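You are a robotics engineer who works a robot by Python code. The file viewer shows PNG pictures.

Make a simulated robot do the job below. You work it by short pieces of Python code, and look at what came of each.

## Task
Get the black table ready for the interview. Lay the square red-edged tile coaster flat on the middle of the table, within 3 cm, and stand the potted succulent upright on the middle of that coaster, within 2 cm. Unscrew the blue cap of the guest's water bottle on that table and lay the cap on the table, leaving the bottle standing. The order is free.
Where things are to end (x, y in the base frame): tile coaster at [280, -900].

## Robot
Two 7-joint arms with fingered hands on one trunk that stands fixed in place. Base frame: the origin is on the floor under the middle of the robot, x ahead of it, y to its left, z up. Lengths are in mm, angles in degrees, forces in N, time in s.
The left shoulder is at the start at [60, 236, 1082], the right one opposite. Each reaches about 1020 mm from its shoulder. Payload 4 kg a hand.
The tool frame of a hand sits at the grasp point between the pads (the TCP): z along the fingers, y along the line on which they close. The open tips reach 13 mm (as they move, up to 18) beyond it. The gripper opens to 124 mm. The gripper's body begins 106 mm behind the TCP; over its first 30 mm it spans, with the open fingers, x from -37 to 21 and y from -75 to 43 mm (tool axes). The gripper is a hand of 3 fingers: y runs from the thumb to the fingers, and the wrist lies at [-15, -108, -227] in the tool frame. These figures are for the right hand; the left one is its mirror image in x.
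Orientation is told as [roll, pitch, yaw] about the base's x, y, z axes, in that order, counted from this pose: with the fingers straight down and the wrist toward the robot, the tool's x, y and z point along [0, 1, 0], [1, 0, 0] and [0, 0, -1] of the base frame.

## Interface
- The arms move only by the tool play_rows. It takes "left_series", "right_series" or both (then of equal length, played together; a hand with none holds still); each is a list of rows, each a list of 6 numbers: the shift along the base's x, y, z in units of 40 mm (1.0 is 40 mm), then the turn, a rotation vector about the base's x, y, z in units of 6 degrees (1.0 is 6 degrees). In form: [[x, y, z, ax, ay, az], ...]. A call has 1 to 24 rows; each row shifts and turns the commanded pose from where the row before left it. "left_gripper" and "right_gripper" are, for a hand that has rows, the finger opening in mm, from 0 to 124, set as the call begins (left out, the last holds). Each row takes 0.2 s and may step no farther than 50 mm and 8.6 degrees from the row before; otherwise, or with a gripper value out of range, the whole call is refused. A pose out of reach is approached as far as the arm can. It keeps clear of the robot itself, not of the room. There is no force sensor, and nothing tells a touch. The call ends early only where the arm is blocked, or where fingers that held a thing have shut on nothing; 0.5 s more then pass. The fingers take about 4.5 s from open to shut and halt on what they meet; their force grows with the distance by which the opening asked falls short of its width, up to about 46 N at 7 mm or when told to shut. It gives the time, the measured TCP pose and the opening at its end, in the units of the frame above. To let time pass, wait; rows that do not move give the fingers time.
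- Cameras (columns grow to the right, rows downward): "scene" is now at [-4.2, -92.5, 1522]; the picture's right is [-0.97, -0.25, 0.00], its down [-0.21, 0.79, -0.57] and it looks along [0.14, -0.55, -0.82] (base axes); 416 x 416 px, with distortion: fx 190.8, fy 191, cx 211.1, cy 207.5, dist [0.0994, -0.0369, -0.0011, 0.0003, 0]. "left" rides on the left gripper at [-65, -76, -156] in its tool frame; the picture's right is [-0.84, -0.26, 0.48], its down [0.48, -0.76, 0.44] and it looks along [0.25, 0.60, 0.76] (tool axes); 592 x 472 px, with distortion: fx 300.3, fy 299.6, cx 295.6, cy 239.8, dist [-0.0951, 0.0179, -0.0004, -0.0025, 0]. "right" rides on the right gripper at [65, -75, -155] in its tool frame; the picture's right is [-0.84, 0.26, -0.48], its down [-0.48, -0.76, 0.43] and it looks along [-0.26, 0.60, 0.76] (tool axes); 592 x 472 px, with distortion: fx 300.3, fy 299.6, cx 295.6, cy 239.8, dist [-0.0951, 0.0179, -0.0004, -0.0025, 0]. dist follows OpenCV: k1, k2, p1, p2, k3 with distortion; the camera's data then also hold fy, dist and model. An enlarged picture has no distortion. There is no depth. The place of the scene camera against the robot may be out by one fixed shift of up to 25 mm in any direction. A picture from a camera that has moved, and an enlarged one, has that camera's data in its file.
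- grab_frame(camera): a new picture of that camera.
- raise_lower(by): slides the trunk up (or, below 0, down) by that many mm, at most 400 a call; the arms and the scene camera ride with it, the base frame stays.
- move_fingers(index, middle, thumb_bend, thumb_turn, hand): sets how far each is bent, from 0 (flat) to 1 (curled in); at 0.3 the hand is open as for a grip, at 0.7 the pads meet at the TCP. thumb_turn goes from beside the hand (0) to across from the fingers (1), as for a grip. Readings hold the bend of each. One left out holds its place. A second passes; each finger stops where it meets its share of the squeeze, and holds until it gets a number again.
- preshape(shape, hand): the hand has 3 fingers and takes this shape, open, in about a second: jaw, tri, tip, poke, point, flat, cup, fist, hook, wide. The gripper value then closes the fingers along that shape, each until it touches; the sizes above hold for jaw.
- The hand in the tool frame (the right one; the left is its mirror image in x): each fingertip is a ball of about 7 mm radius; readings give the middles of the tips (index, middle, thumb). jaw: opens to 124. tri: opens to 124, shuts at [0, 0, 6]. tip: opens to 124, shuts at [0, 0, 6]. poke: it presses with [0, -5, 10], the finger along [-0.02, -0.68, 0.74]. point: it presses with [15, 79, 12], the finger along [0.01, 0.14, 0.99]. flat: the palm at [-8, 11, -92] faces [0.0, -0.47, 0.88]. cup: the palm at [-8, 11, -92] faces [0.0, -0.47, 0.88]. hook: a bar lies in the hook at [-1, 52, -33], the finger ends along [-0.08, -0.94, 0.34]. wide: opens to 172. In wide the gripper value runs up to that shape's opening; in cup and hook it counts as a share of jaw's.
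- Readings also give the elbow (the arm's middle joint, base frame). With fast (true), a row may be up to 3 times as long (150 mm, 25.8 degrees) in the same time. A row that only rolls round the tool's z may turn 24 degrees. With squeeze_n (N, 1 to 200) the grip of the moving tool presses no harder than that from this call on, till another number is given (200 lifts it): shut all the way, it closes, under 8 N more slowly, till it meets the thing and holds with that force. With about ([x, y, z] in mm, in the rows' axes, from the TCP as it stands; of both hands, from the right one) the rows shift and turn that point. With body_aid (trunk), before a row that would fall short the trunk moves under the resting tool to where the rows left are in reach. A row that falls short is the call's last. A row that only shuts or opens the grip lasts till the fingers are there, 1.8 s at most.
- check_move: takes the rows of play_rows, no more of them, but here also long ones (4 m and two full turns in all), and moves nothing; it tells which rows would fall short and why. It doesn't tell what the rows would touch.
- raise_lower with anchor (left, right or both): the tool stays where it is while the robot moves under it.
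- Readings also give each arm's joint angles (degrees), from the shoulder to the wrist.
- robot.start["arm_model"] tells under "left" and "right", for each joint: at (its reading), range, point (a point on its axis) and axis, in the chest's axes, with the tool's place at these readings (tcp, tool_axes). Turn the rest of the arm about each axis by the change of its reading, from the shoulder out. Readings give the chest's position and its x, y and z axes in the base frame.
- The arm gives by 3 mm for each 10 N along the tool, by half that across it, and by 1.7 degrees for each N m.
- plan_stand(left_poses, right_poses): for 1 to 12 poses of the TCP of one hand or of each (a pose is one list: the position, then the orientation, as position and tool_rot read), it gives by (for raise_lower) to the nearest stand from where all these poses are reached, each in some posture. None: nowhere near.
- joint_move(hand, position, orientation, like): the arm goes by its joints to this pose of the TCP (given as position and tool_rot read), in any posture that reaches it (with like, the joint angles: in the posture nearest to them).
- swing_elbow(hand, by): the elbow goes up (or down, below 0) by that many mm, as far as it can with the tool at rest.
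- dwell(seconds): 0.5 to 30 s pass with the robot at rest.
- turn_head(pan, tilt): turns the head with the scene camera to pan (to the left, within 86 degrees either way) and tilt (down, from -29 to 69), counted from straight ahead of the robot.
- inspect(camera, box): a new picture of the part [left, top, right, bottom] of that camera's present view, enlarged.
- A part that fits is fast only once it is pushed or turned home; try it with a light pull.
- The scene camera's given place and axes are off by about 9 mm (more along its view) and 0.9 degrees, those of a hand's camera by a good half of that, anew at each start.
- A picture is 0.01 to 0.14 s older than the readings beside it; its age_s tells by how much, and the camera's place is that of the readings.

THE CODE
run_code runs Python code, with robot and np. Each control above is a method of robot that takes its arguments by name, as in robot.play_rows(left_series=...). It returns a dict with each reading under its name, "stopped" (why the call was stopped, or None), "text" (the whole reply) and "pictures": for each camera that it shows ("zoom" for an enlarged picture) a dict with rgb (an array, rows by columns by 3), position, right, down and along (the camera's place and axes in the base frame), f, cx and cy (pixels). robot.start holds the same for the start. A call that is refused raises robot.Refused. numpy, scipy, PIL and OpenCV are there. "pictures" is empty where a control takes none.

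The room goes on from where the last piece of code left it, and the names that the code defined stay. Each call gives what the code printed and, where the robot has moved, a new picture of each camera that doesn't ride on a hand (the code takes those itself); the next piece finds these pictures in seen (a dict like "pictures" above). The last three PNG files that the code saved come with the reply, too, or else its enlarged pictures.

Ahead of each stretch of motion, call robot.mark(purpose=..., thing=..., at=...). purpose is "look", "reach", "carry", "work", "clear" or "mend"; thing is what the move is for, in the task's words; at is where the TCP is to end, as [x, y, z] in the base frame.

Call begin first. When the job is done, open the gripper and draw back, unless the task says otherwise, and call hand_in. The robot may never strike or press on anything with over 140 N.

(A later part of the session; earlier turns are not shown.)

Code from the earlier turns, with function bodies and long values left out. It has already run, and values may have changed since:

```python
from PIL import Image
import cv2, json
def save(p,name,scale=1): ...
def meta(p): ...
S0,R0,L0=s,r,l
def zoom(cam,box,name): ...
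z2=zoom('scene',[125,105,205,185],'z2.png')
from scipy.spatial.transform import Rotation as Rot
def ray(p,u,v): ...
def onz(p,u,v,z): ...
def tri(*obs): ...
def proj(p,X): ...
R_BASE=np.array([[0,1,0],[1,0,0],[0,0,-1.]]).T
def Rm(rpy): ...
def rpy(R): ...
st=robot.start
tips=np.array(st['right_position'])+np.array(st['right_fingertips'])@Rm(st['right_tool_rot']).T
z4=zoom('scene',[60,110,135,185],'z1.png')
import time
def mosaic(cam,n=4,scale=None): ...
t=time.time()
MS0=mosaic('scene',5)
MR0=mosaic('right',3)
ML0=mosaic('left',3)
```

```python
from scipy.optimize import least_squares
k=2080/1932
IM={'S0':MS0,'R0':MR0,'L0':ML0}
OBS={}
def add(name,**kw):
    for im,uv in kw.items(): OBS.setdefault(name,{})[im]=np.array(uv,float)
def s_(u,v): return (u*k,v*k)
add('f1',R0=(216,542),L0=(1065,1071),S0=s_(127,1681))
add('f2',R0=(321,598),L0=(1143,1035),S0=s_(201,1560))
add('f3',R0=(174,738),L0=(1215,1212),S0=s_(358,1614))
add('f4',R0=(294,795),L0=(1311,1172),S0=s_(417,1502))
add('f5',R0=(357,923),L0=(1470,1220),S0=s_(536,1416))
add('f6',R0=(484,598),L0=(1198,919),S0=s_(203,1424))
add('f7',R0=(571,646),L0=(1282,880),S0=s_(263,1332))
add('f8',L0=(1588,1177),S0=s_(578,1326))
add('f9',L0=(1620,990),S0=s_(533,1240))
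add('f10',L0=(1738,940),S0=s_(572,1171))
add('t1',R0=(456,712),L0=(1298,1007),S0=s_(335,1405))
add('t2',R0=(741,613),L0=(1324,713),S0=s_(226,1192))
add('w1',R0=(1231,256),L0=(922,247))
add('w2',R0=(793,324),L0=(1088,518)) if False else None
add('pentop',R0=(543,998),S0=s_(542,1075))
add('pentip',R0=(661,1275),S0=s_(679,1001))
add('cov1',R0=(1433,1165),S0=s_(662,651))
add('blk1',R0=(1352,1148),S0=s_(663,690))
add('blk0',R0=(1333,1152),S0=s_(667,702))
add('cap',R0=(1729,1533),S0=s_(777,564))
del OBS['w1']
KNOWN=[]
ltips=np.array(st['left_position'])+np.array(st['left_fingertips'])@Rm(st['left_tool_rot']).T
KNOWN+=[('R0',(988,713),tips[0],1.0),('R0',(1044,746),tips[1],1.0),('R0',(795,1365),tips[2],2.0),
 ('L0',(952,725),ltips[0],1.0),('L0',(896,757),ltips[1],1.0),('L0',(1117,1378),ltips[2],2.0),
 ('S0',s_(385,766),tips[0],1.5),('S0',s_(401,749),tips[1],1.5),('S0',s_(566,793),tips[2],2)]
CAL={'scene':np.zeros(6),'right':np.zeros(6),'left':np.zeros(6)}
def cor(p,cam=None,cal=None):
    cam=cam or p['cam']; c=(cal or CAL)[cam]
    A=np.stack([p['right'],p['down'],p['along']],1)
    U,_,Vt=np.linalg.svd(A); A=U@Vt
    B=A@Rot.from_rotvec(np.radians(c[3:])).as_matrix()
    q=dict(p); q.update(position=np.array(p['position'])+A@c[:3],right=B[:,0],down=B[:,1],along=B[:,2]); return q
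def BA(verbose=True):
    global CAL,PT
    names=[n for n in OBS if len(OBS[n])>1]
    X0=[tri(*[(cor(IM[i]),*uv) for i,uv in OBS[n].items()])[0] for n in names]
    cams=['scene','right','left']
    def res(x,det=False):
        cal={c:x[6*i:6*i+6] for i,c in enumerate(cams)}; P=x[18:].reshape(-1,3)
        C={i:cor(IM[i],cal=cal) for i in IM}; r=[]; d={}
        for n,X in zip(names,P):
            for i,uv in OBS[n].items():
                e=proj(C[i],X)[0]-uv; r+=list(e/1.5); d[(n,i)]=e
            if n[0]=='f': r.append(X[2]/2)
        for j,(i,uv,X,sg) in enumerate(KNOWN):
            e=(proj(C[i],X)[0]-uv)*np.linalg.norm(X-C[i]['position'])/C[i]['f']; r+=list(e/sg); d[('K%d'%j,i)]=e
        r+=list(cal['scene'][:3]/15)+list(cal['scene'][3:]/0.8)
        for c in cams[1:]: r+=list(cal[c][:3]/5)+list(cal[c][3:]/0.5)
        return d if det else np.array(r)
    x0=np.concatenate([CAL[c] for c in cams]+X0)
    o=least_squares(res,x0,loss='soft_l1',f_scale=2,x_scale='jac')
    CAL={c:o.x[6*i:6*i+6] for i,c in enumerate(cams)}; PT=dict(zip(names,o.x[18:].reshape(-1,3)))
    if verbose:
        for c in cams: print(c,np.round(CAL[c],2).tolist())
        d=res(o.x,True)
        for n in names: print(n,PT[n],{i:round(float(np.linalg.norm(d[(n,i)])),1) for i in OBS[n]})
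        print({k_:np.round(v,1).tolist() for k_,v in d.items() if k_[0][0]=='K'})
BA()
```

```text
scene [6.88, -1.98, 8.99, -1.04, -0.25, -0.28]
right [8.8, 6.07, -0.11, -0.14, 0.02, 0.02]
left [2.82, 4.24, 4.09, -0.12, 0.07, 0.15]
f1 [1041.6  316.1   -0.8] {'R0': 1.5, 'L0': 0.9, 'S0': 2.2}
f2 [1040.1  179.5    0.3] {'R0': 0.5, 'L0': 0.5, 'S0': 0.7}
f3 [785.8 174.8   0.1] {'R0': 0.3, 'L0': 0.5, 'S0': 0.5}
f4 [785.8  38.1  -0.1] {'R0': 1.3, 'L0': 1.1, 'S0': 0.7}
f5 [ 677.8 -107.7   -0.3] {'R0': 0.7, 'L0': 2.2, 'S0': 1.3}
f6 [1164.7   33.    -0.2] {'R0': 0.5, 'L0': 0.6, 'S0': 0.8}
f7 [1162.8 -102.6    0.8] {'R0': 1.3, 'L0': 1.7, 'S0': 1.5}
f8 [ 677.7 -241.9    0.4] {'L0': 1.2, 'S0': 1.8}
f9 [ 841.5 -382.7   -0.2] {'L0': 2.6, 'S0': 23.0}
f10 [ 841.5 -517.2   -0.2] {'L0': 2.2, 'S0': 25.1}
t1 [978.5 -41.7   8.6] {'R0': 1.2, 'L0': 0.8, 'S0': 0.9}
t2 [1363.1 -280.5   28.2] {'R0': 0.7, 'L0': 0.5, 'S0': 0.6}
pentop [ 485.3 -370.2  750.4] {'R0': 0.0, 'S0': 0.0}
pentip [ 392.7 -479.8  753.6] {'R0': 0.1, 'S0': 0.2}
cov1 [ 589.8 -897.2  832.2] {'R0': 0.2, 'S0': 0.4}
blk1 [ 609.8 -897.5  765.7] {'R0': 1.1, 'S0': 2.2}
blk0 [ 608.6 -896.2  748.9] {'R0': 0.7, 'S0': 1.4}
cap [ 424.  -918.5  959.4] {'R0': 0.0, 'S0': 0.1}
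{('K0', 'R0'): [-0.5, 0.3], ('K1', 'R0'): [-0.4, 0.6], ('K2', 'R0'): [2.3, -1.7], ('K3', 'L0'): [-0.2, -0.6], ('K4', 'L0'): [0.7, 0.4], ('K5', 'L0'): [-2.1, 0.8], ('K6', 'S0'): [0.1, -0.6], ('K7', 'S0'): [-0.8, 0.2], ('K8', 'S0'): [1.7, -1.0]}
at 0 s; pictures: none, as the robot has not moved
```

```python
del OBS['f9'],OBS['f10']
BA()
from PIL import ImageDraw
def ortho(p,z,x0=-400,x1=950,y0=-1600,y1=-200,res=1.0,name=None,grid=100):
    xs=np.arange(x1,x0,-res); ys=np.arange(y0,y1,res)
    X,Y=np.meshgrid(xs,ys); P=np.stack([X.ravel(),Y.ravel(),np.full(X.size,z)],1)
    uv=proj(p,P).astype(np.float32); beh=((P-p['position'])@p['along'])<=1; uv[beh]=-10
    im=cv2.remap(np.asarray(p['rgb']).astype(np.uint8),uv[:,0].reshape(X.shape),uv[:,1].reshape(X.shape),cv2.INTER_LINEAR)
    im=Image.fromarray(im); d=ImageDraw.Draw(im)
    if grid:
      for x in range(int(np.ceil(x0/grid)*grid),int(x1),grid):
        for y in range(int(np.ceil(y0/grid)*grid),int(y1),grid):
            u,v=(x1-x)/res,(y-y0)/res; d.line([u-4,v,u+4,v],fill='cyan'); d.line([u,v-4,u,v+4],fill='cyan'); d.text((u+3,v+2),f'{x},{y}',fill='cyan')
    if name: im.save(name)
    return im
ortho(cor(MS0),748,name='o1.png',res=1.2)
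ortho(cor(MR0),748,name='o2.png',res=1.2)
```

```text
scene [3.81, -3.03, 11.99, -1.04, -0.16, -0.32]
right [8.37, 5.84, 1.21, -0.22, 0.1, -0.0]
left [2.39, 4.08, 2.81, -0.11, 0.18, -0.08]
f1 [1040.6  312.    -0.8] {'R0': 1.9, 'L0': 1.0, 'S0': 2.6}
f2 [1039.2  175.8    0.2] {'R0': 0.4, 'L0': 0.4, 'S0': 0.3}
f3 [785.3 171.1   0.1] {'R0': 0.2, 'L0': 0.6, 'S0': 0.6}
f4 [785.3  34.6  -0.1] {'R0': 1.2, 'L0': 0.7, 'S0': 0.5}
f5 [ 677.5 -111.    -0.2] {'R0': 0.3, 'L0': 1.0, 'S0': 0.8}
f6 [1163.8   29.6   -0.4] {'R0': 0.5, 'L0': 0.8, 'S0': 1.2}
f7 [1162.2 -105.9    0.6] {'R0': 1.2, 'L0': 1.3, 'S0': 0.9}
f8 [ 677.7 -245.9    0.4] {'L0': 0.6, 'S0': 1.0}
t1 [978.7 -44.8   7. ] {'R0': 1.3, 'L0': 0.8, 'S0': 0.6}
t2 [1368.4 -283.9   20.5] {'R0': 0.8, 'L0': 0.4, 'S0': 0.9}
pentop [ 485.3 -371.2  751.5] {'R0': 0.1, 'S0': 0.1}
pentip [ 392.9 -480.1  755.1] {'R0': 0.1, 'S0': 0.2}
cov1 [ 588.2 -894.5  834.5] {'R0': 0.5, 'S0': 0.8}
blk1 [ 608.3 -895.4  768. ] {'R0': 0.9, 'S0': 1.7}
blk0 [ 607.1 -894.3  751.2] {'R0': 0.5, 'S0': 0.9}
cap [ 423.6 -915.2  961.2] {'R0': 0.1, 'S0': 0.3}
{('K0', 'R0'): [-0.4, 0.1], ('K1', 'R0'): [-0.2, 0.4], ('K2', 'R0'): [2.2, -0.8], ('K3', 'L0'): [-0.1, -0.3], ('K4', 'L0'): [0.8, 0.5], ('K5', 'L0'): [-2.6, 0.1], ('K6', 'S0'): [-0.1, -0.5], ('K7', 'S0'): [-1.0, 0.1], ('K8', 'S0'): [2.4, -0.7]}
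at 0 s; pictures: o1.png, o2.png
```

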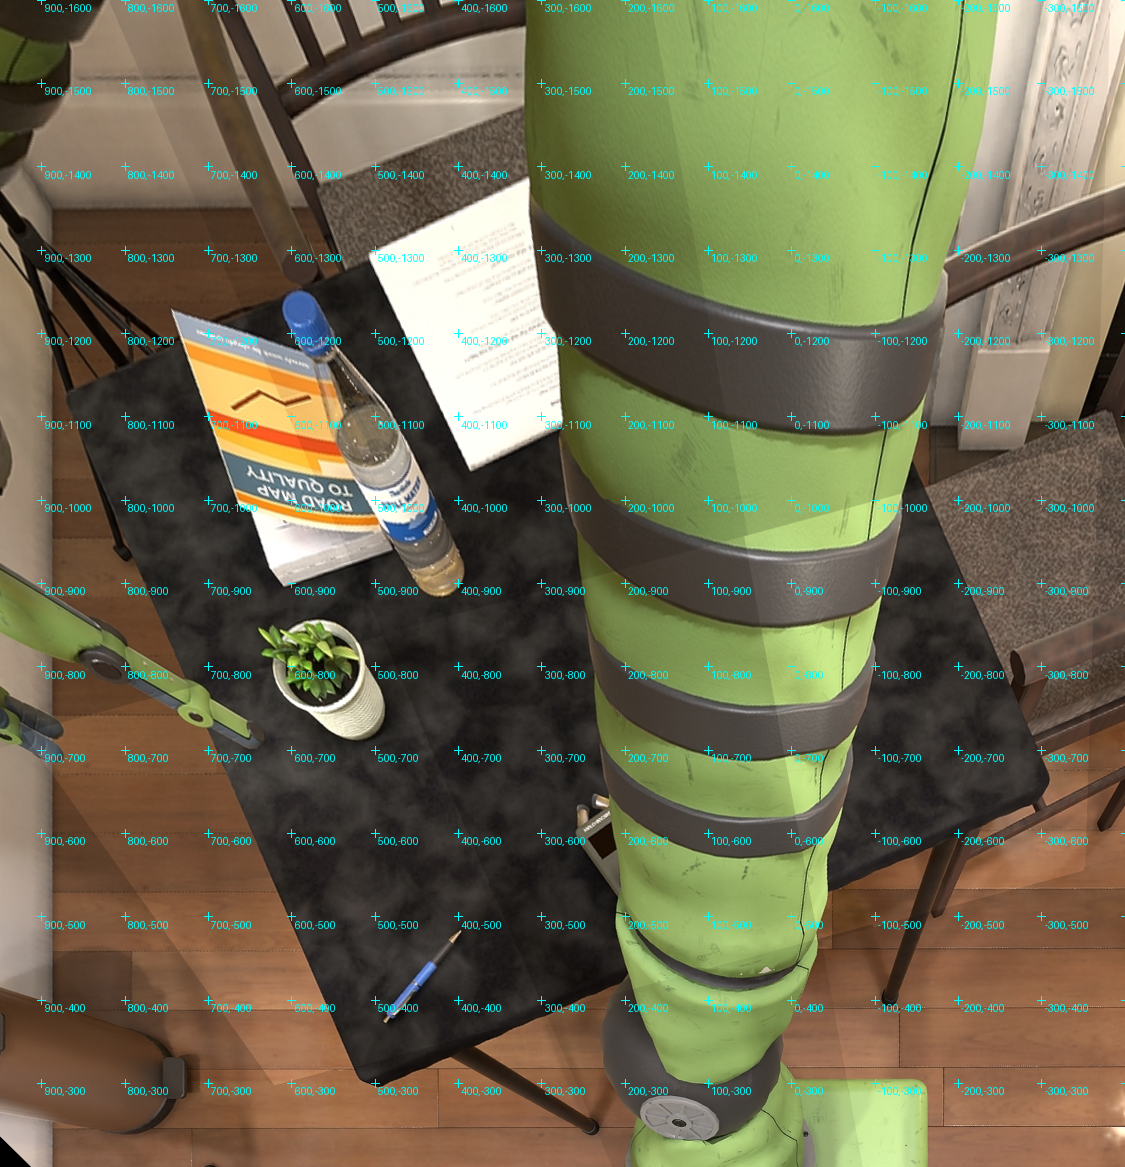

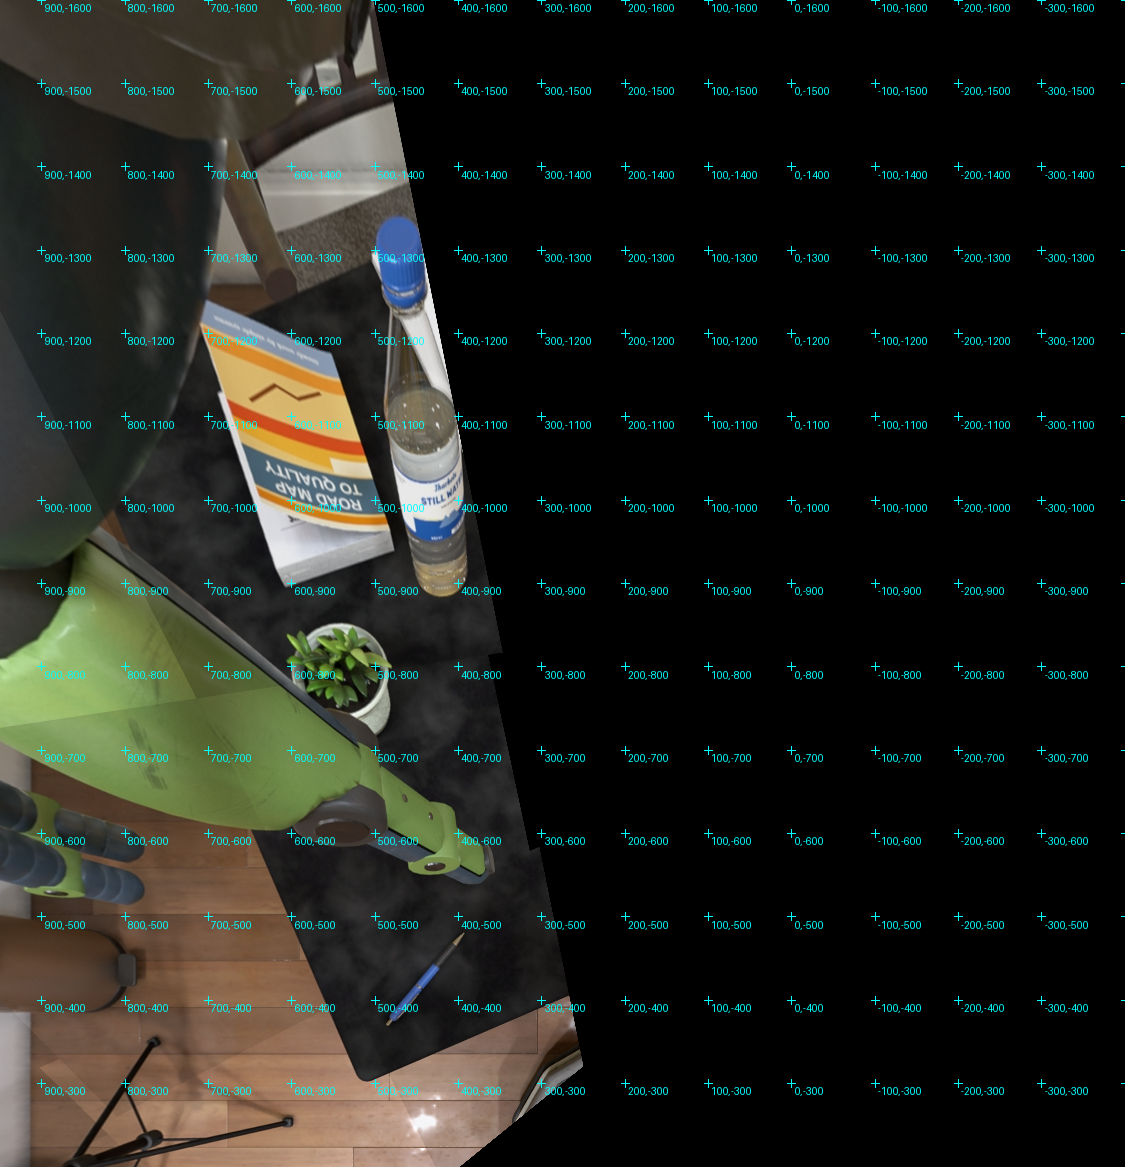

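```python
from scipy.interpolate import CubicSpline, PchipInterpolator
AM=robot.start['arm_model']; ST=robot.start
def fk(h,q,chest=None):
    m=AM[h]; R=np.eye(3); t=np.zeros(3); pts=[]; ax=[]
    c=np.array(ST['chest position'] if chest is None else chest)
    for i in range(7):
        p=np.array(m['point'][i]); a=np.array(m['axis'][i]); a=a/np.linalg.norm(a)
        pts.append(R@p+t+c); ax.append(R@a)
        Ri=Rot.from_rotvec(a*np.radians(q[i]-m['at'][i])).as_matrix()
        t=R@(p-Ri@p)+t; R=R@Ri
    return R@np.array(m['tcp'])+t+c, R@np.array(m['tool_axes']).T, np.array(pts), np.array(ax)
def ik(h,P,R,q,chest=None,it=40):
    q=np.array(q,float); rg=np.array(AM[h]['range'])
    for _ in range(it):
        p,r,pts,ax=fk(h,q,chest)
        e=np.concatenate([(P-p)/300,Rot.from_matrix(R@r.T).as_rotvec()])
        if np.linalg.norm(e)<1e-4: break
        J=np.vstack([np.cross(ax,p-pts).T/300,ax.T])
        dq=J.T@np.linalg.solve(J@J.T+1e-3*np.eye(6),e)
        q=np.clip(q+np.degrees(dq),rg[:,0],rg[:,1])
    return q,np.linalg.norm(e)*300
def Rhp(th,ph,roll=0):
    th,ph=np.radians([th,ph]); z=np.array([np.cos(th)*np.cos(ph),np.sin(th)*np.cos(ph),-np.sin(ph)]); y=np.array([np.sin(th),-np.cos(th),0])
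    return np.stack([np.cross(y,z),y,z],1)@Rot.from_euler('x',roll,degrees=True).as_matrix()
def pose(h,s=None):
    s=s or ST; return np.array(s[h+'_position'],float),Rm(s[h+'_tool_rot'])
CMD={h:pose(h) for h in ('left','right')}
from scipy.spatial.transform import RotationSpline, Slerp
def path(wps,vmax=40,wmax=7,n=None,ease=(True,True),lin=False):
    P=np.array([w[0] for w in wps],float); Rs=Rot.from_matrix(np.array([w[1] for w in wps]))
    seg=[max(np.linalg.norm(P[i+1]-P[i])/vmax,np.degrees((Rs[i+1]*Rs[i].inv()).magnitude())/wmax,1e-3) for i in range(len(P)-1)]
    T=np.concatenate([[0],np.cumsum(seg)])
    fp=(lambda t: np.stack([np.interp(t,T,P[:,j]) for j in range(3)],1)) if (lin or len(P)==2) else PchipInterpolator(T,P)
    fr=Slerp(T,Rs)
    tt=np.linspace(0,T[-1],600); pp=fp(tt); rr=fr(tt)
    c=np.maximum(np.linalg.norm(np.diff(pp,axis=0),axis=1)/vmax,np.degrees((rr[1:]*rr[:-1].inv()).magnitude())/wmax)+1e-9
    C=np.concatenate([[0],np.cumsum(c)])
    def prof(n):
        w=np.ones(n)
        for j,e in enumerate((0.35,0.7)):
            if j<n:
                if ease[0]: w[j]=min(w[j],e)
                if ease[1]: w[n-1-j]=min(w[n-1-j],e)
        return w
    if n is None:
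        n=1
        while prof(n).sum()<C[-1]: n+=1
    w=prof(n); s=np.cumsum(w)/w.sum()*C[-1]
    ts=np.clip(np.interp(s,C,tt),0,T[-1])
    return list(zip(fp(ts),fr(ts).as_matrix()))
def rows(start,poses):
    out=[]; p,R=start
    for P,Q in poses:
        out.append([float(v) for v in np.concatenate([(P-p)/40,np.degrees(Rot.from_matrix(Q@R.T).as_rotvec())/6])]); p,R=P,Q
    return out
def sim(h,poses,q=None,every=3,chest=None):
    q=np.array(ST[h+'_joint angles'] if q is None else q,float)
    for i,(P,R) in enumerate(poses):
        q,e=ik(h,P,R,q,chest)
        if every and (i%every==0 or i==len(poses)-1):
            f=fk(h,q,chest); print(i,P.round(),'q',q.round(),'err %.1f'%e,'elb',f[2][3].round(),'wr',f[2][5].round())
    return q
A=lambda *a: np.array(a,float)
W1=(A(325,-800,1015),Rhp(15,50))
p1=path([CMD['right'],W1]); q=sim('right',p1)
p2=path([W1,(A(340,-914,890),Rhp(0,20)),(A(425,-914,858),Rhp(0,20))]); q=sim('right',p2,q)
p3=path([p2[-1],(A(420,-900,900),Rhp(0,20)),(A(345,-460,900),Rhp(55,20)),(A(345,-440,858),Rhp(55,20))]); q=sim('right',p3,q)
r=robot.check_move(right_series=rows(CMD['right'],[W1,p2[len(p2)//2],p2[-1],p3[len(p3)//2],p3[-1]])); print(r['text'])
pl=path([CMD['left'],(A(345,-440,1010),Rm([0,0,-145])),(A(345,-440,955),Rm([0,0,-145]))]); ql=sim('left',pl)
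pl2=path([pl[-1],(A(345,-440,955),Rm([0,0,-70])),(A(345,-440,955),Rm([0,0,20]))]); ql=sim('left',pl2,ql)
r=robot.check_move(right_series=rows(CMD['right'],[W1,p2[len(p2)//2],p2[-1],p3[len(p3)//2],p3[-1]]+[p3[-1]]*5),
  left_series=rows(CMD['left'],[CMD['left']]*5+[pl[len(pl)//2],pl[-3],pl[-1],pl2[len(pl2)//2],pl2[-1]])); print(r['text'])
```

```text
0 [ 429. -459. 1084.] q [  6. -16. -19. 126.  -8.  26. -25.] err 0.0 elb [ -13. -376. 1451.] wr [ 319. -474. 1309.]
3 [ 405. -537. 1068.] q [  2. -17. -37. 126.   5.  21. -32.] err 0.0 elb [ -27. -388. 1442.] wr [ 269. -547. 1279.]
6 [ 379. -624. 1050.] q [-11. -18. -61. 122.  19.  16. -38.] err 0.0 elb [ -39. -417. 1425.] wr [ 219. -617. 1244.]
9 [ 352. -711. 1033.] q [-25. -21. -83. 116.  29.  13. -37.] err 0.0 elb [ -51. -452. 1400.] wr [ 177. -679. 1210.]
12 [ 328. -790. 1017.] q [-37. -25. -98. 109.  34.  10. -30.] err 0.0 elb [ -55. -483. 1375.] wr [ 148. -730. 1182.]
13 [ 325. -800. 1015.] q [ -38.  -25. -100.  108.   35.   10.  -28.] err 0.0 elb [ -54. -487. 1372.] wr [ 145. -737. 1179.]
0 [ 325. -810. 1007.] q [ -40.  -28. -102.  107.   34.    9.  -29.] err 0.0 elb [ -64. -499. 1358.] wr [ 142. -745. 1166.]
3 [ 329. -883.  941.] q [ -48.  -53. -102.   97.   31.    1.  -35.] err 0.0 elb [-127. -566. 1209.] wr [ 121. -799. 1055.]
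6 [ 353. -914.  879.] q [-53. -80. -91.  92.  24.  -6. -42.] err 0.0 elb [-145. -575. 1030.] wr [ 135. -806.  942.]
9 [ 425. -914.  858.] q [-62. -84. -91.  87.  21. -11. -42.] err 1.2 elb [ -92. -595.  996.] wr [ 207. -807.  922.]
0 [ 424. -911.  871.] q [-61. -83. -90.  89.  21. -12. -42.] err 0.0 elb [ -96. -595. 1006.] wr [ 206. -803.  935.]
3 [ 404. -834.  900.] q [-54. -75. -94.  99.  26.  -2. -41.] err 0.0 elb [-137. -582. 1062.] wr [ 169. -772.  963.]
6 [ 381. -720.  900.] q [-46. -73. -96. 112.  24.   6. -43.] err 0.0 elb [-179. -556. 1086.] wr [ 138. -711.  963.]
9 [ 362. -605.  900.] q [-40. -72. -97. 124.  21.  10. -45.] err 0.0 elb [-206. -533. 1104.] wr [ 122. -645.  963.]
12 [ 347. -490.  900.] q [ -38.  -69. -100.  134.   18.   16.  -47.] err 0.0 elb [-209. -528. 1125.] wr [ 123. -586.  963.]
15 [ 345. -440.  858.] q [ -42.  -72. -107.  135.   14.   15.  -52.] err 0.0 elb [-200. -539. 1092.] wr [ 132. -557.  921.]
every row is in reach
right fingertips at the last pose, as now bent (base frame): [[404.0, -473.0, 865.0], [401.0, -478.0, 850.0], [288.0, -398.0, 859.0]]
0 [ 645.  -99. 1126.] q [-44.  38.  -7.  82. -43.  48.  56.] err 0.0 elb [ 261.  161. 1420.] wr [ 538.  -80. 1353.]
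3 [ 577. -176. 1124.] q [-46.  37.   0.  86. -42.  44.  48.] err 0.0 elb [ 248.  156. 1426.] wr [ 480. -126. 1351.]
6 [ 509. -253. 1119.] q [-45.  39.  10.  86. -39.  40.  34.] err 0.0 elb [ 253.  144. 1420.] wr [ 437. -172. 1346.]
9 [ 453. -317. 1109.] q [-42.  44.  21.  83. -36.  39.  17.] err 0.0 elb [ 276.  125. 1400.] wr [ 413. -216. 1336.]
12 [ 408. -368. 1094.] q [-38.  52.  33.  78. -33.  41.  -3.] err 0.0 elb [ 308.   99. 1364.] wr [ 405. -259. 1321.]
15 [ 375. -406. 1075.] q [-37.  62.  43.  69. -31.  49. -24.] err 0.0 elb [ 336.   63. 1315.] wr [ 410. -303. 1301.]
18 [ 354. -430. 1049.] q [-38.  73.  50.  58. -30.  60. -44.] err 0.0 elb [ 346.   21. 1261.] wr [ 422. -345. 1276.]
21 [ 345. -440. 1017.] q [-42.  83.  55.  44. -29.  75. -66.] err 0.0 elb [ 333.  -26. 1211.] wr [ 438. -383. 1244.]
24 [ 345. -440.  955.] q [-41.  87.  54.  45. -30.  73. -71.] err 0.0 elb [ 342.  -31. 1179.] wr [ 442. -391. 1182.]
0 [ 345. -440.  955.] q [-40.  86.  54.  48. -30.  71. -68.] err 0.0 elb [ 346.  -25. 1183.] wr [ 440. -387. 1182.]
3 [ 345. -440.  955.] q [-37.  79.  49.  62. -32.  54. -49.] err 0.0 elb [ 359.    8. 1217.] wr [ 418. -359. 1182.]
6 [ 345. -440.  955.] q [-39.  71.  39.  72. -34.  38. -24.] err 0.0 elb [ 344.   23. 1267.] wr [ 385. -339. 1182.]
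9 [ 345. -440.  955.] q [-49.  64.  23.  79. -35.  26.   3.] err 0.0 elb [ 292.   12. 1319.] wr [ 347. -331. 1182.]
12 [ 345. -440.  955.] q [-64.  60.   4.  82. -34.  22.  30.] err 0.0 elb [ 217.  -17. 1350.] wr [ 309. -338. 1182.]
15 [ 345. -440.  955.] q [-77.  62. -11.  81. -31.  27.  52.] err 0.0 elb [ 149.  -48. 1350.] wr [ 275. -357. 1182.]
18 [ 345. -440.  955.] q [-85.  66. -20.  75. -26.  39.  69.] err 0.0 elb [ 108.  -75. 1330.] wr [ 250. -387. 1182.]
21 [ 345. -440.  955.] q [-88.  72. -25.  65. -20.  55.  84.] err 0.0 elb [  92. -100. 1298.] wr [ 238. -423. 1182.]
24 [ 345. -440.  955.] q [-87.  79. -27.  53. -15.  72.  95.] err 0.0 elb [  97. -121. 1259.] wr [ 238. -458. 1182.]
25 [ 345. -440.  955.] q [-87.  80. -28.  51. -15.  74.  96.] err 0.0 elb [  99. -124. 1253.] wr [ 239. -463. 1182.]
every row is in reach
left fingertips at the last pose, as now bent (base frame): [[411.0, -422.0, 952.0], [405.0, -406.0, 952.0], [278.0, -462.0, 955.0]]
right fingertips at the last pose, as now bent (base frame): [[404.0, -473.0, 865.0], [401.0, -478.0, 850.0], [288.0, -398.0, 859.0]]
at 0 s; pictures: scene
```

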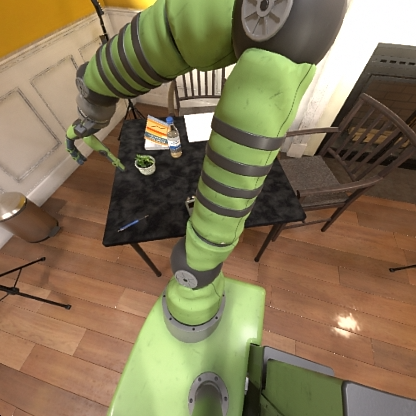

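```python
HM=np.zeros(MR0['rgb'].shape[:2],np.uint8)
cv2.fillPoly(HM,[np.array([(960,710),(1090,530),(1230,450),(1340,435),(1600,480),(1989,630),(1989,1585),(1840,1585),(1760,1290),(1550,1150),(1400,930),(1165,1140),(1110,1220),(970,1290),(960,1340),(840,1420),(760,1400),(770,1320),(930,1120),(1000,960),(1100,760),(1040,775)])],1)
P0={h:pose(h,robot.start) for h in ('left','right')}
def handcam(h,P,R):
    m=cor(MR0 if h=='right' else ML0); p0,r0=P0[h]; D=R@r0.T
    q=dict(m); q.update(position=P+D@(m['position']-p0),right=D@m['right'],down=D@m['down'],along=D@m['along'])
    M=HM if h=='right' else HM[:,::-1]
    q['rgb']=np.dstack([(1-M)*255]*3).astype(np.uint8); return q
def segd(o,X,a,b):
    best=np.full(len(X),1e9); d=X-o; L=np.linalg.norm(d,axis=1); d=d/L[:,None]
    for t in np.linspace(0,1,25):
        c=a+(b-a)*t-o; s=np.clip(d@c,0,L); best=np.minimum(best,np.linalg.norm(d*s[:,None]-c,axis=1))
    return best
def vis(W,q,campos=None,res=3):
    base=np.asarray(ortho(cor(MS0),750,res=res,grid=0)).astype(float)*0.5
    hv=np.asarray(ortho(handcam('right',*W),750,res=res,grid=0))[...,0]>128
    X,Y=np.meshgrid(np.arange(950,-400,-res),np.arange(-1600,-200,res)); P=np.stack([X.ravel(),Y.ravel(),np.full(X.size,750.)],1)
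    f=fk('right',q); o=cor(MS0)['position'] if campos is None else campos
    sv=np.minimum.reduce([segd(o,P,f[2][1],f[2][3]),segd(o,P,f[2][3],f[2][5]),segd(o,P,f[2][5],f[0])])>52
    base[...,0]+=hv*110; base[...,2]+=sv.reshape(X.shape)*110
    return base.astype(np.uint8)
ims=[]
for W in [(A(325,-800,1015),Rhp(15,50)),(A(350,-790,1010),Rhp(-25,50)),(A(360,-740,1030),Rhp(-40,55))]:
    q=sim('right',path([CMD['right'],W]),every=100); ims.append(vis(W,q))
Image.fromarray(np.hstack(ims)).save('v.png')
```

```text
0 [ 429. -459. 1084.] q [  6. -16. -19. 126.  -8.  26. -25.] err 0.0 elb [ -13. -376. 1451.] wr [ 319. -474. 1309.]
13 [ 325. -800. 1015.] q [ -38.  -25. -100.  108.   35.   10.  -28.] err 0.0 elb [ -54. -487. 1372.] wr [ 145. -737. 1179.]
0 [ 431. -456. 1084.] q [  7. -16. -18. 127. -10.  26. -23.] err 0.0 elb [ -12. -374. 1451.] wr [ 320. -469. 1309.]
18 [ 350. -790. 1010.] q [ 31.   3. -30. 122.  46. -21.  12.] err 0.0 elb [  97. -414. 1439.] wr [ 253. -626. 1174.]
0 [ 431. -454. 1085.] q [  7. -16. -17. 127. -10.  26. -22.] err 0.0 elb [ -12. -373. 1452.] wr [ 321. -467. 1310.]
20 [ 360. -740. 1030.] q [129. -41.  73. 126.  34.   4.  58.] err 179.9 elb [ 248. -177. 1431.] wr [ 366. -476. 1240.]
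at 0 s; pictures: v.png
```

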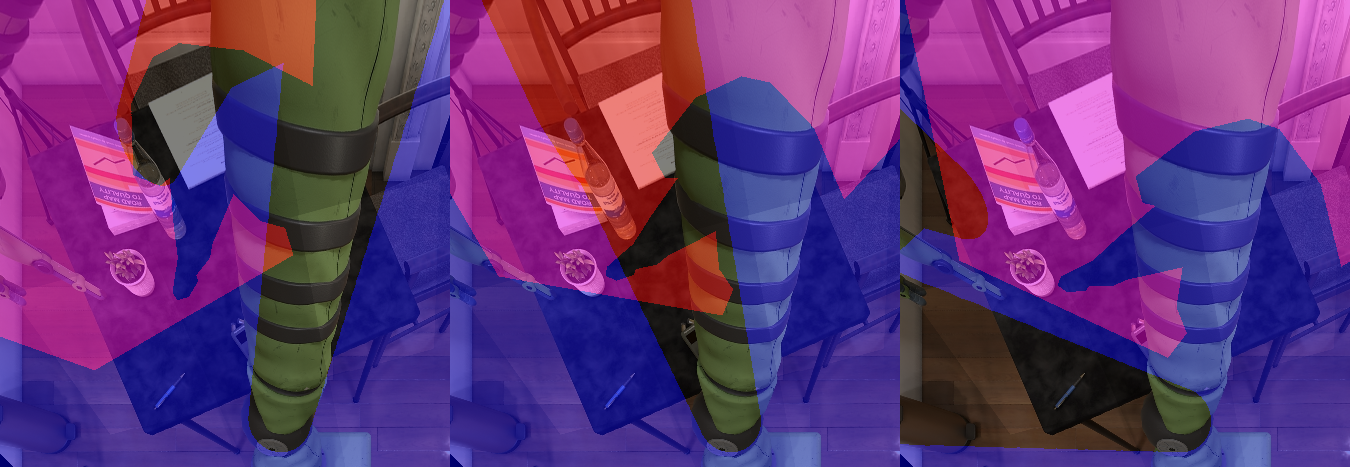

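```python
def show(s):
    global ST
    ST=s
    print('t',s['time_s'],'stopped',s['stopped'],'chest',s['chest position'])
    for h in ('left','right'):
        p,R=pose(h,s)
        print(h,p,s[h+'_tool_rot'],'dP',p-CMD[h][0],'dR',np.degrees(Rot.from_matrix(R@CMD[h][1].T).as_rotvec()),'open',s[h+'_opening'],'q',s[h+'_joint angles'],'elb',s[h+'_elbow'])
def play(left=None,right=None,lg=None,rg=None,check=True,**kw):
    n=max(len(left or []),len(right or []))
    L={'left':left,'right':right}
    for h in L:
        if L[h]: L[h]=list(L[h])+[L[h][-1]]*(n-len(L[h]))
    for i in range(0,n,24):
        a={h+'_series':rows(CMD[h],L[h][i:i+24]) for h in L if L[h]}
        if check:
            t=robot.check_move(**a)['text']
            if not t.startswith('every row is in reach'): print('NOT PLAYED:',t); return None
        if i==0:
            if lg is not None: a['left_gripper']=lg
            if rg is not None: a['right_gripper']=rg
            a.update(kw)
        s=robot.play_rows(**a)
        for h in L:
            if L[h]: CMD[h]=L[h][i:i+24][-1]
        if s['stopped']:
            print(s['text']); break
    show(s); return s
W1=(A(345,-805,1005),Rhp(-20,47))
robot.mark(purpose='reach',thing="guest's water bottle",at=[424,-915,858])
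s=play(right=path([CMD['right'],W1],wmax=8))
print(s['text'])
```

```text
t 5.0 stopped None chest [1.2, -1.8, 1083.1]
left [ 653.1  -88.7 1126.1] [0.1, 0.0, 0.0] dP [-0.3  0.3  0.1] dR [0. 0. 0.] open 123.5 q [-43.2, 37.3, -7.6, 81.5, -43.4, 49.1, 56.9] elb [263.4, 167.0, 1422.5]
right [ 344.  -804.2 1007.4] [42.8, -0.2, -110.2] dP [-1.   0.8  2.4] dR [-0.1  0.3 -0.2] open 124.0 q [-50.6, -8.9, -111.0, 120.7, 35.6, -22.3, 10.8] elb [40.4, -444.3, 1421.6]
time_s: 5.0
left_position: [653.1, -88.7, 1126.1]
left_tool_rot: [0.1, 0.0, 0.0]
left_opening: 123.5
left_shape: jaw
left_bend: [0.3, 0.3, 0.3, 0.98]
left_fingertips: [[-7.9, 68.9, 4.9], [8.6, 68.6, 5.7], [-0.1, -68.9, 1.9]]
left_joint angles: [-43.2, 37.3, -7.6, 81.5, -43.4, 49.1, 56.9]
left_elbow: [263.4, 167.0, 1422.5]
right_position: [344.0, -804.2, 1007.4]
right_tool_rot: [42.8, -0.2, -110.2]
right_opening: 124.0
right_shape: jaw
right_bend: [0.3, 0.3, 0.3, 0.98]
right_fingertips: [[7.9, 69.4, 4.5], [-9.4, 69.8, 5.0], [-0.3, -68.8, 2.3]]
right_joint angles: [-50.6, -8.9, -111.0, 120.7, 35.6, -22.3, 10.8]
right_elbow: [40.4, -444.3, 1421.6]
right joints allow a turn about the tool's z of: [10.0, -80.0]
trunk travel left (down, up): [-445.0, 145.0]
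chest position: [1.2, -1.8, 1083.1]
chest axes: [[1.0, 0.0, -0.0013], [0.0, 1.0, 0.0015], [0.0013, -0.0015, 1.0]]
head pan, tilt: [-75.3, 54.9]
at 5 s; pictures: scene
```

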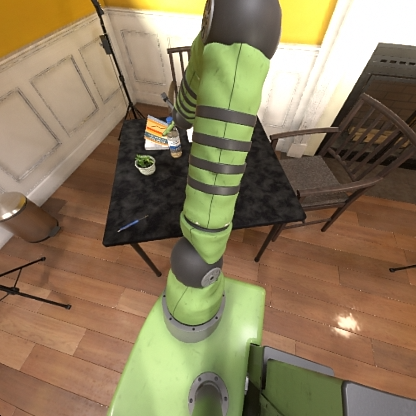

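```python
MR1=mosaic('right',3); MS1=mosaic('scene',5); ST1=ST
save(MR1,'mr1.png'); Image.fromarray(MS1['rgb'][400:1300,450:1600]).save('ms1c.png')
```

```text
at 5 s; pictures: mr1.png, ms1c.png
```

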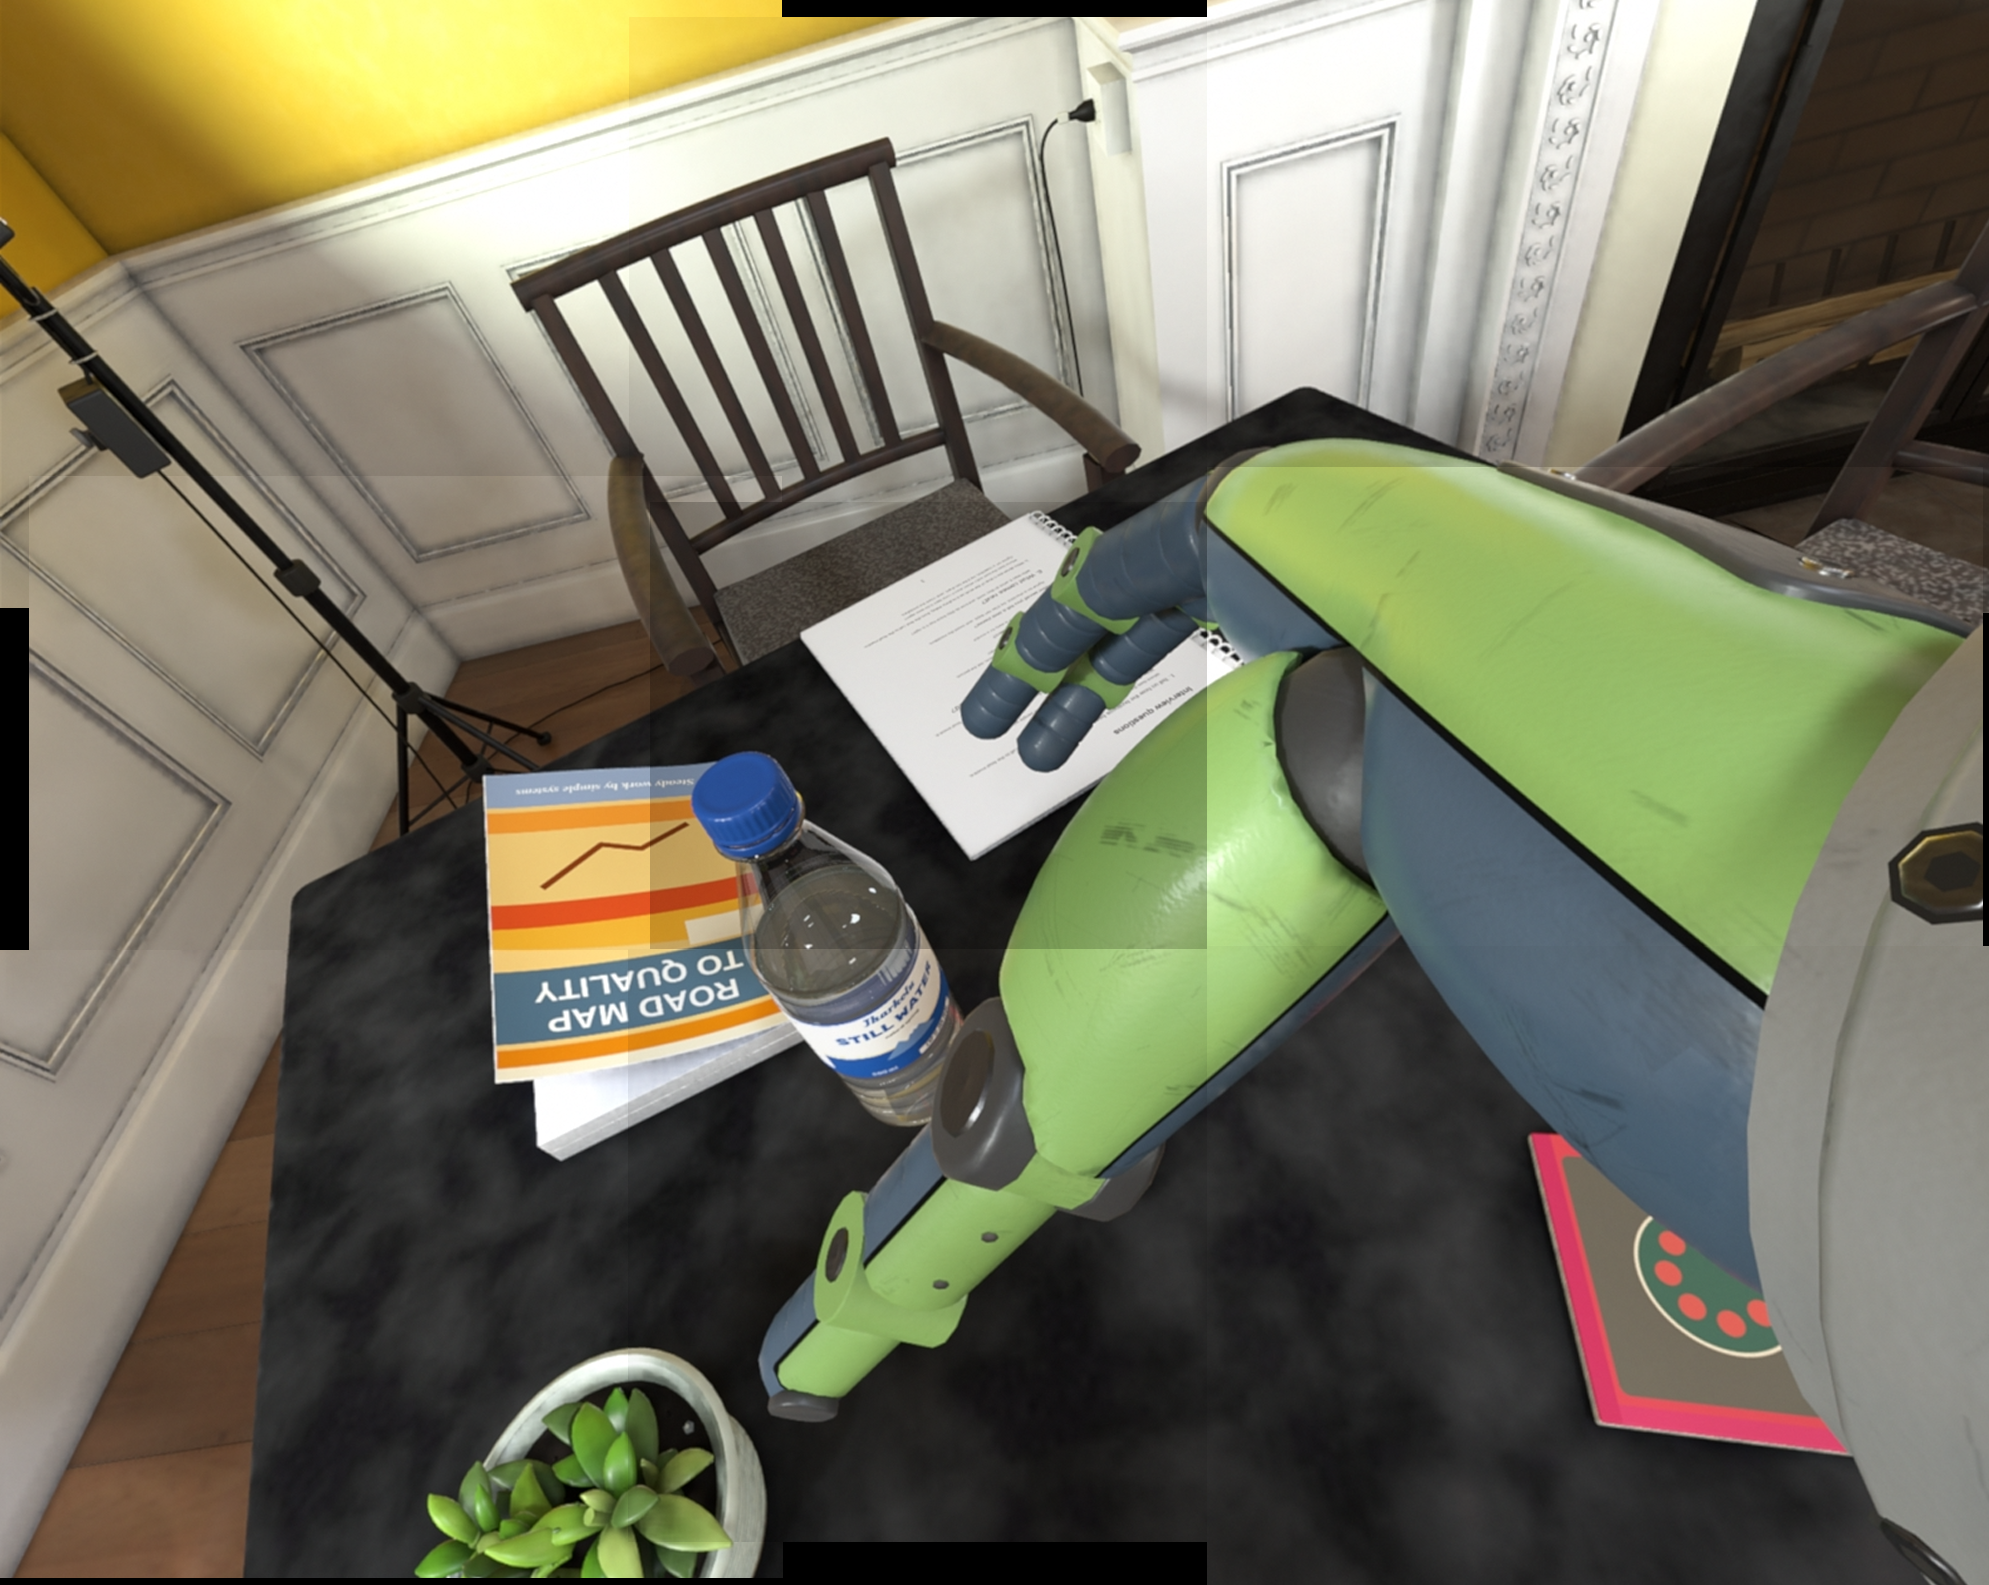

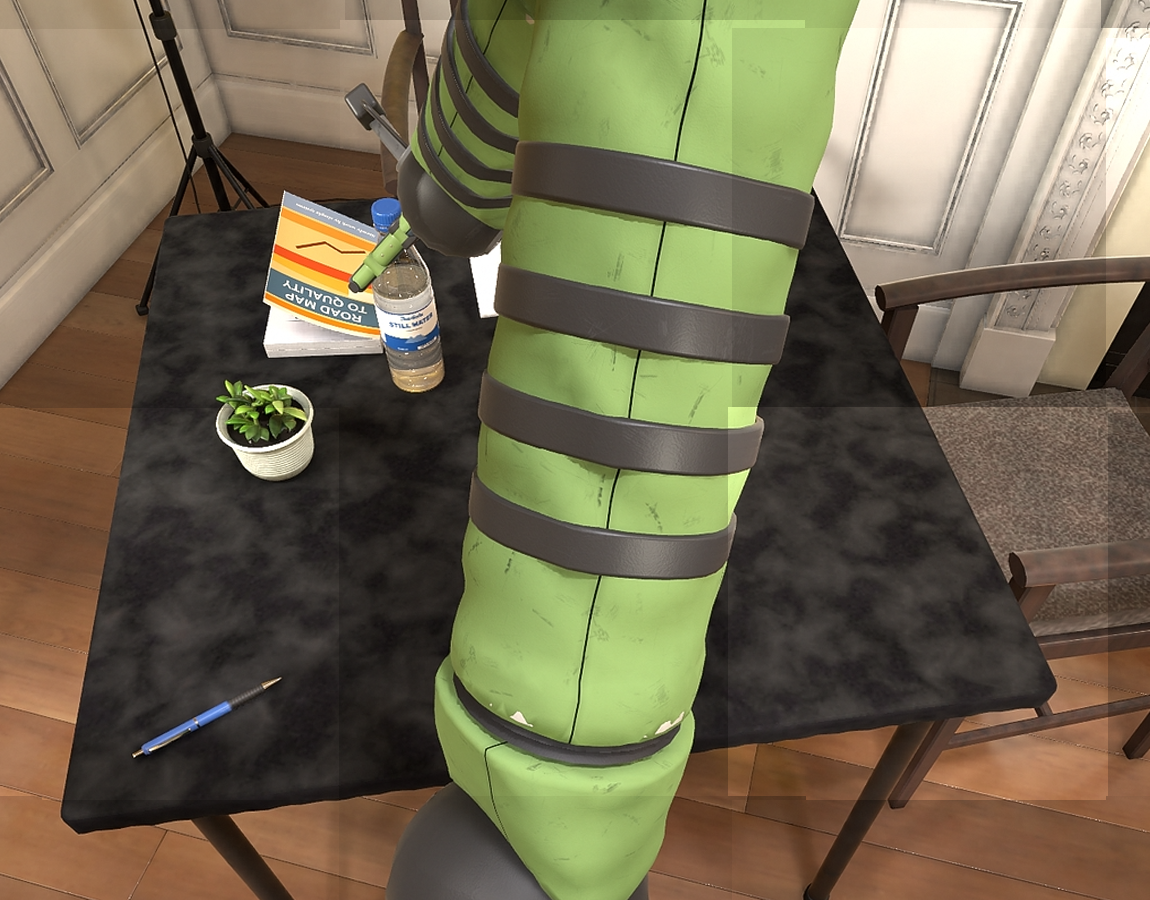

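```python
IM['R1']=MR1; IM['S1']=MS1
add('cov1',R1=(495,1083)); add('blk1',R1=(537,1147)); add('blk0',R1=(561,1160)); add('cap',R1=(736,785))
add('cov2',R1=(482,775),S0=s_(682,549))
add('pad1',R1=(800,634),S0=s_(842,548)); add('pad2',R1=(970,857),S0=s_(864,665))
add('zz1',R1=(543,888),R0=(1538,1206),S0=s_(692,600)); add('zz2',R1=(601,845),R0=(1557,1251),S0=s_(718,597)); add('zz3',R1=(642,848),R0=(1546,1281),S0=s_(729,604)); add('zz4',R1=(688,824),R0=(1555,1321),S0=s_(756,604))
add('lab',R1=(685,921),R0=(1486,1304))
def sheet(items,name,r=20,k=5,cols=8):
    ims=[]
    for lab,p,uv in items:
        u,v=uv; M=np.array([[k,0,k*(r-u)],[0,k,k*(r-v)]],float)
        im=Image.fromarray(cv2.warpAffine(p['rgb'],M,(2*r*k,2*r*k),flags=cv2.INTER_CUBIC)); d=ImageDraw.Draw(im); c=r*k
        for a,b in ((-25,-6),(6,25)): d.line([c+a,c,c+b,c],fill='lime'); d.line([c,c+a,c,c+b],fill='lime')
        d.text((3,3),lab,fill='red'); ims.append(im)
    W=2*r*k; out=Image.new('RGB',(W*cols,W*((len(ims)-1)//cols+1)))
    for i,im in enumerate(ims): out.paste(im,((i%cols)*W,(i//cols)*W))
    out.save(name)
BA()
sheet([(n+' '+i,IM[i],uv) for n in OBS if n[0] not in 'ft' for i,uv in OBS[n].items()],'sh.png')
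ortho(cor(MR1),750,x0=0,x1=700,y0=-1100,y1=-650,res=0.5,name='o1.png',grid=50)
```

```text
scene [4.08, 0.39, 8.02, -0.93, -0.04, -0.08]
right [7.56, 5.91, -0.19, -0.23, 0.26, 0.03]
left [2.04, 4.67, 2.7, 0.05, 0.28, 0.0]
f1 [1043.1  309.9   -0.8] {'R0': 1.7, 'L0': 1.1, 'S0': 2.4}
f2 [1041.3  173.6    0.3] {'R0': 0.4, 'L0': 0.5, 'S0': 0.5}
f3 [787.3 169.7   0. ] {'R0': 0.6, 'L0': 0.6, 'S0': 0.9}
f4 [787.   33.1  -0.2] {'R0': 1.2, 'L0': 0.7, 'S0': 0.5}
f5 [ 678.7 -112.3   -0.4] {'R0': 0.6, 'L0': 1.0, 'S0': 0.7}
f6 [1165.7   26.9   -0.3] {'R0': 0.5, 'L0': 0.8, 'S0': 1.1}
f7 [1163.7 -108.7    0.7] {'R0': 1.6, 'L0': 1.3, 'S0': 1.1}
f8 [ 678.3 -247.1    0.3] {'L0': 0.5, 'S0': 0.8}
t1 [980.  -47.    7.5] {'R0': 1.2, 'L0': 0.8, 'S0': 0.6}
t2 [1366.8 -287.4   24.5] {'R0': 1.2, 'L0': 0.6, 'S0': 1.4}
pentop [ 485.5 -371.2  750.2] {'R0': 0.0, 'S0': 0.1}
pentip [ 392.6 -480.5  753.1] {'R0': 0.1, 'S0': 0.2}
cov1 [ 590.9 -903.   829.9] {'R0': 0.2, 'S0': 1.0, 'R1': 0.4}
blk1 [ 609.5 -900.1  766.7] {'R0': 1.9, 'S0': 2.1, 'R1': 1.2}
blk0 [ 608.6 -900.1  747.9] {'R0': 0.7, 'S0': 1.3, 'R1': 0.3}
cap [ 422.6 -921.4  959. ] {'R0': 1.0, 'S0': 0.5, 'R1': 0.6}
cov2 [  656.5 -1103.9   837. ] {'R1': 0.8, 'S0': 1.7}
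pad1 [  502.8 -1291.8   751.4] {'R1': 0.3, 'S0': 0.5}
pad2 [  384.  -1040.9   747. ] {'R1': 0.1, 'S0': 0.2}
zz1 [  607.5 -1022.3   818.3] {'R1': 0.3, 'R0': 0.0, 'S0': 0.8}
zz2 [  590.1 -1059.1   803.9] {'R1': 0.4, 'R0': 0.6, 'S0': 1.2}
zz3 [  570.9 -1059.9   793.4] {'R1': 1.2, 'R0': 0.3, 'S0': 5.4}
zz4 [  551.9 -1084.6   780.2] {'R1': 0.7, 'R0': 0.4, 'S0': 1.5}
lab [  540.1 -1007.7   783.5] {'R1': 0.1, 'R0': 0.2}
{('K0', 'R0'): [-0.2, 0.1], ('K1', 'R0'): [-0.1, 0.4], ('K2', 'R0'): [3.1, -1.8], ('K3', 'L0'): [-0.1, -0.3], ('K4', 'L0'): [0.8, 0.6], ('K5', 'L0'): [-2.3, -0.1], ('K6', 'S0'): [-0.2, -0.4], ('K7', 'S0'): [-1.2, 0.3], ('K8', 'S0'): [1.9, -1.3]}
at 5 s; pictures: sh.png, o1.png
```

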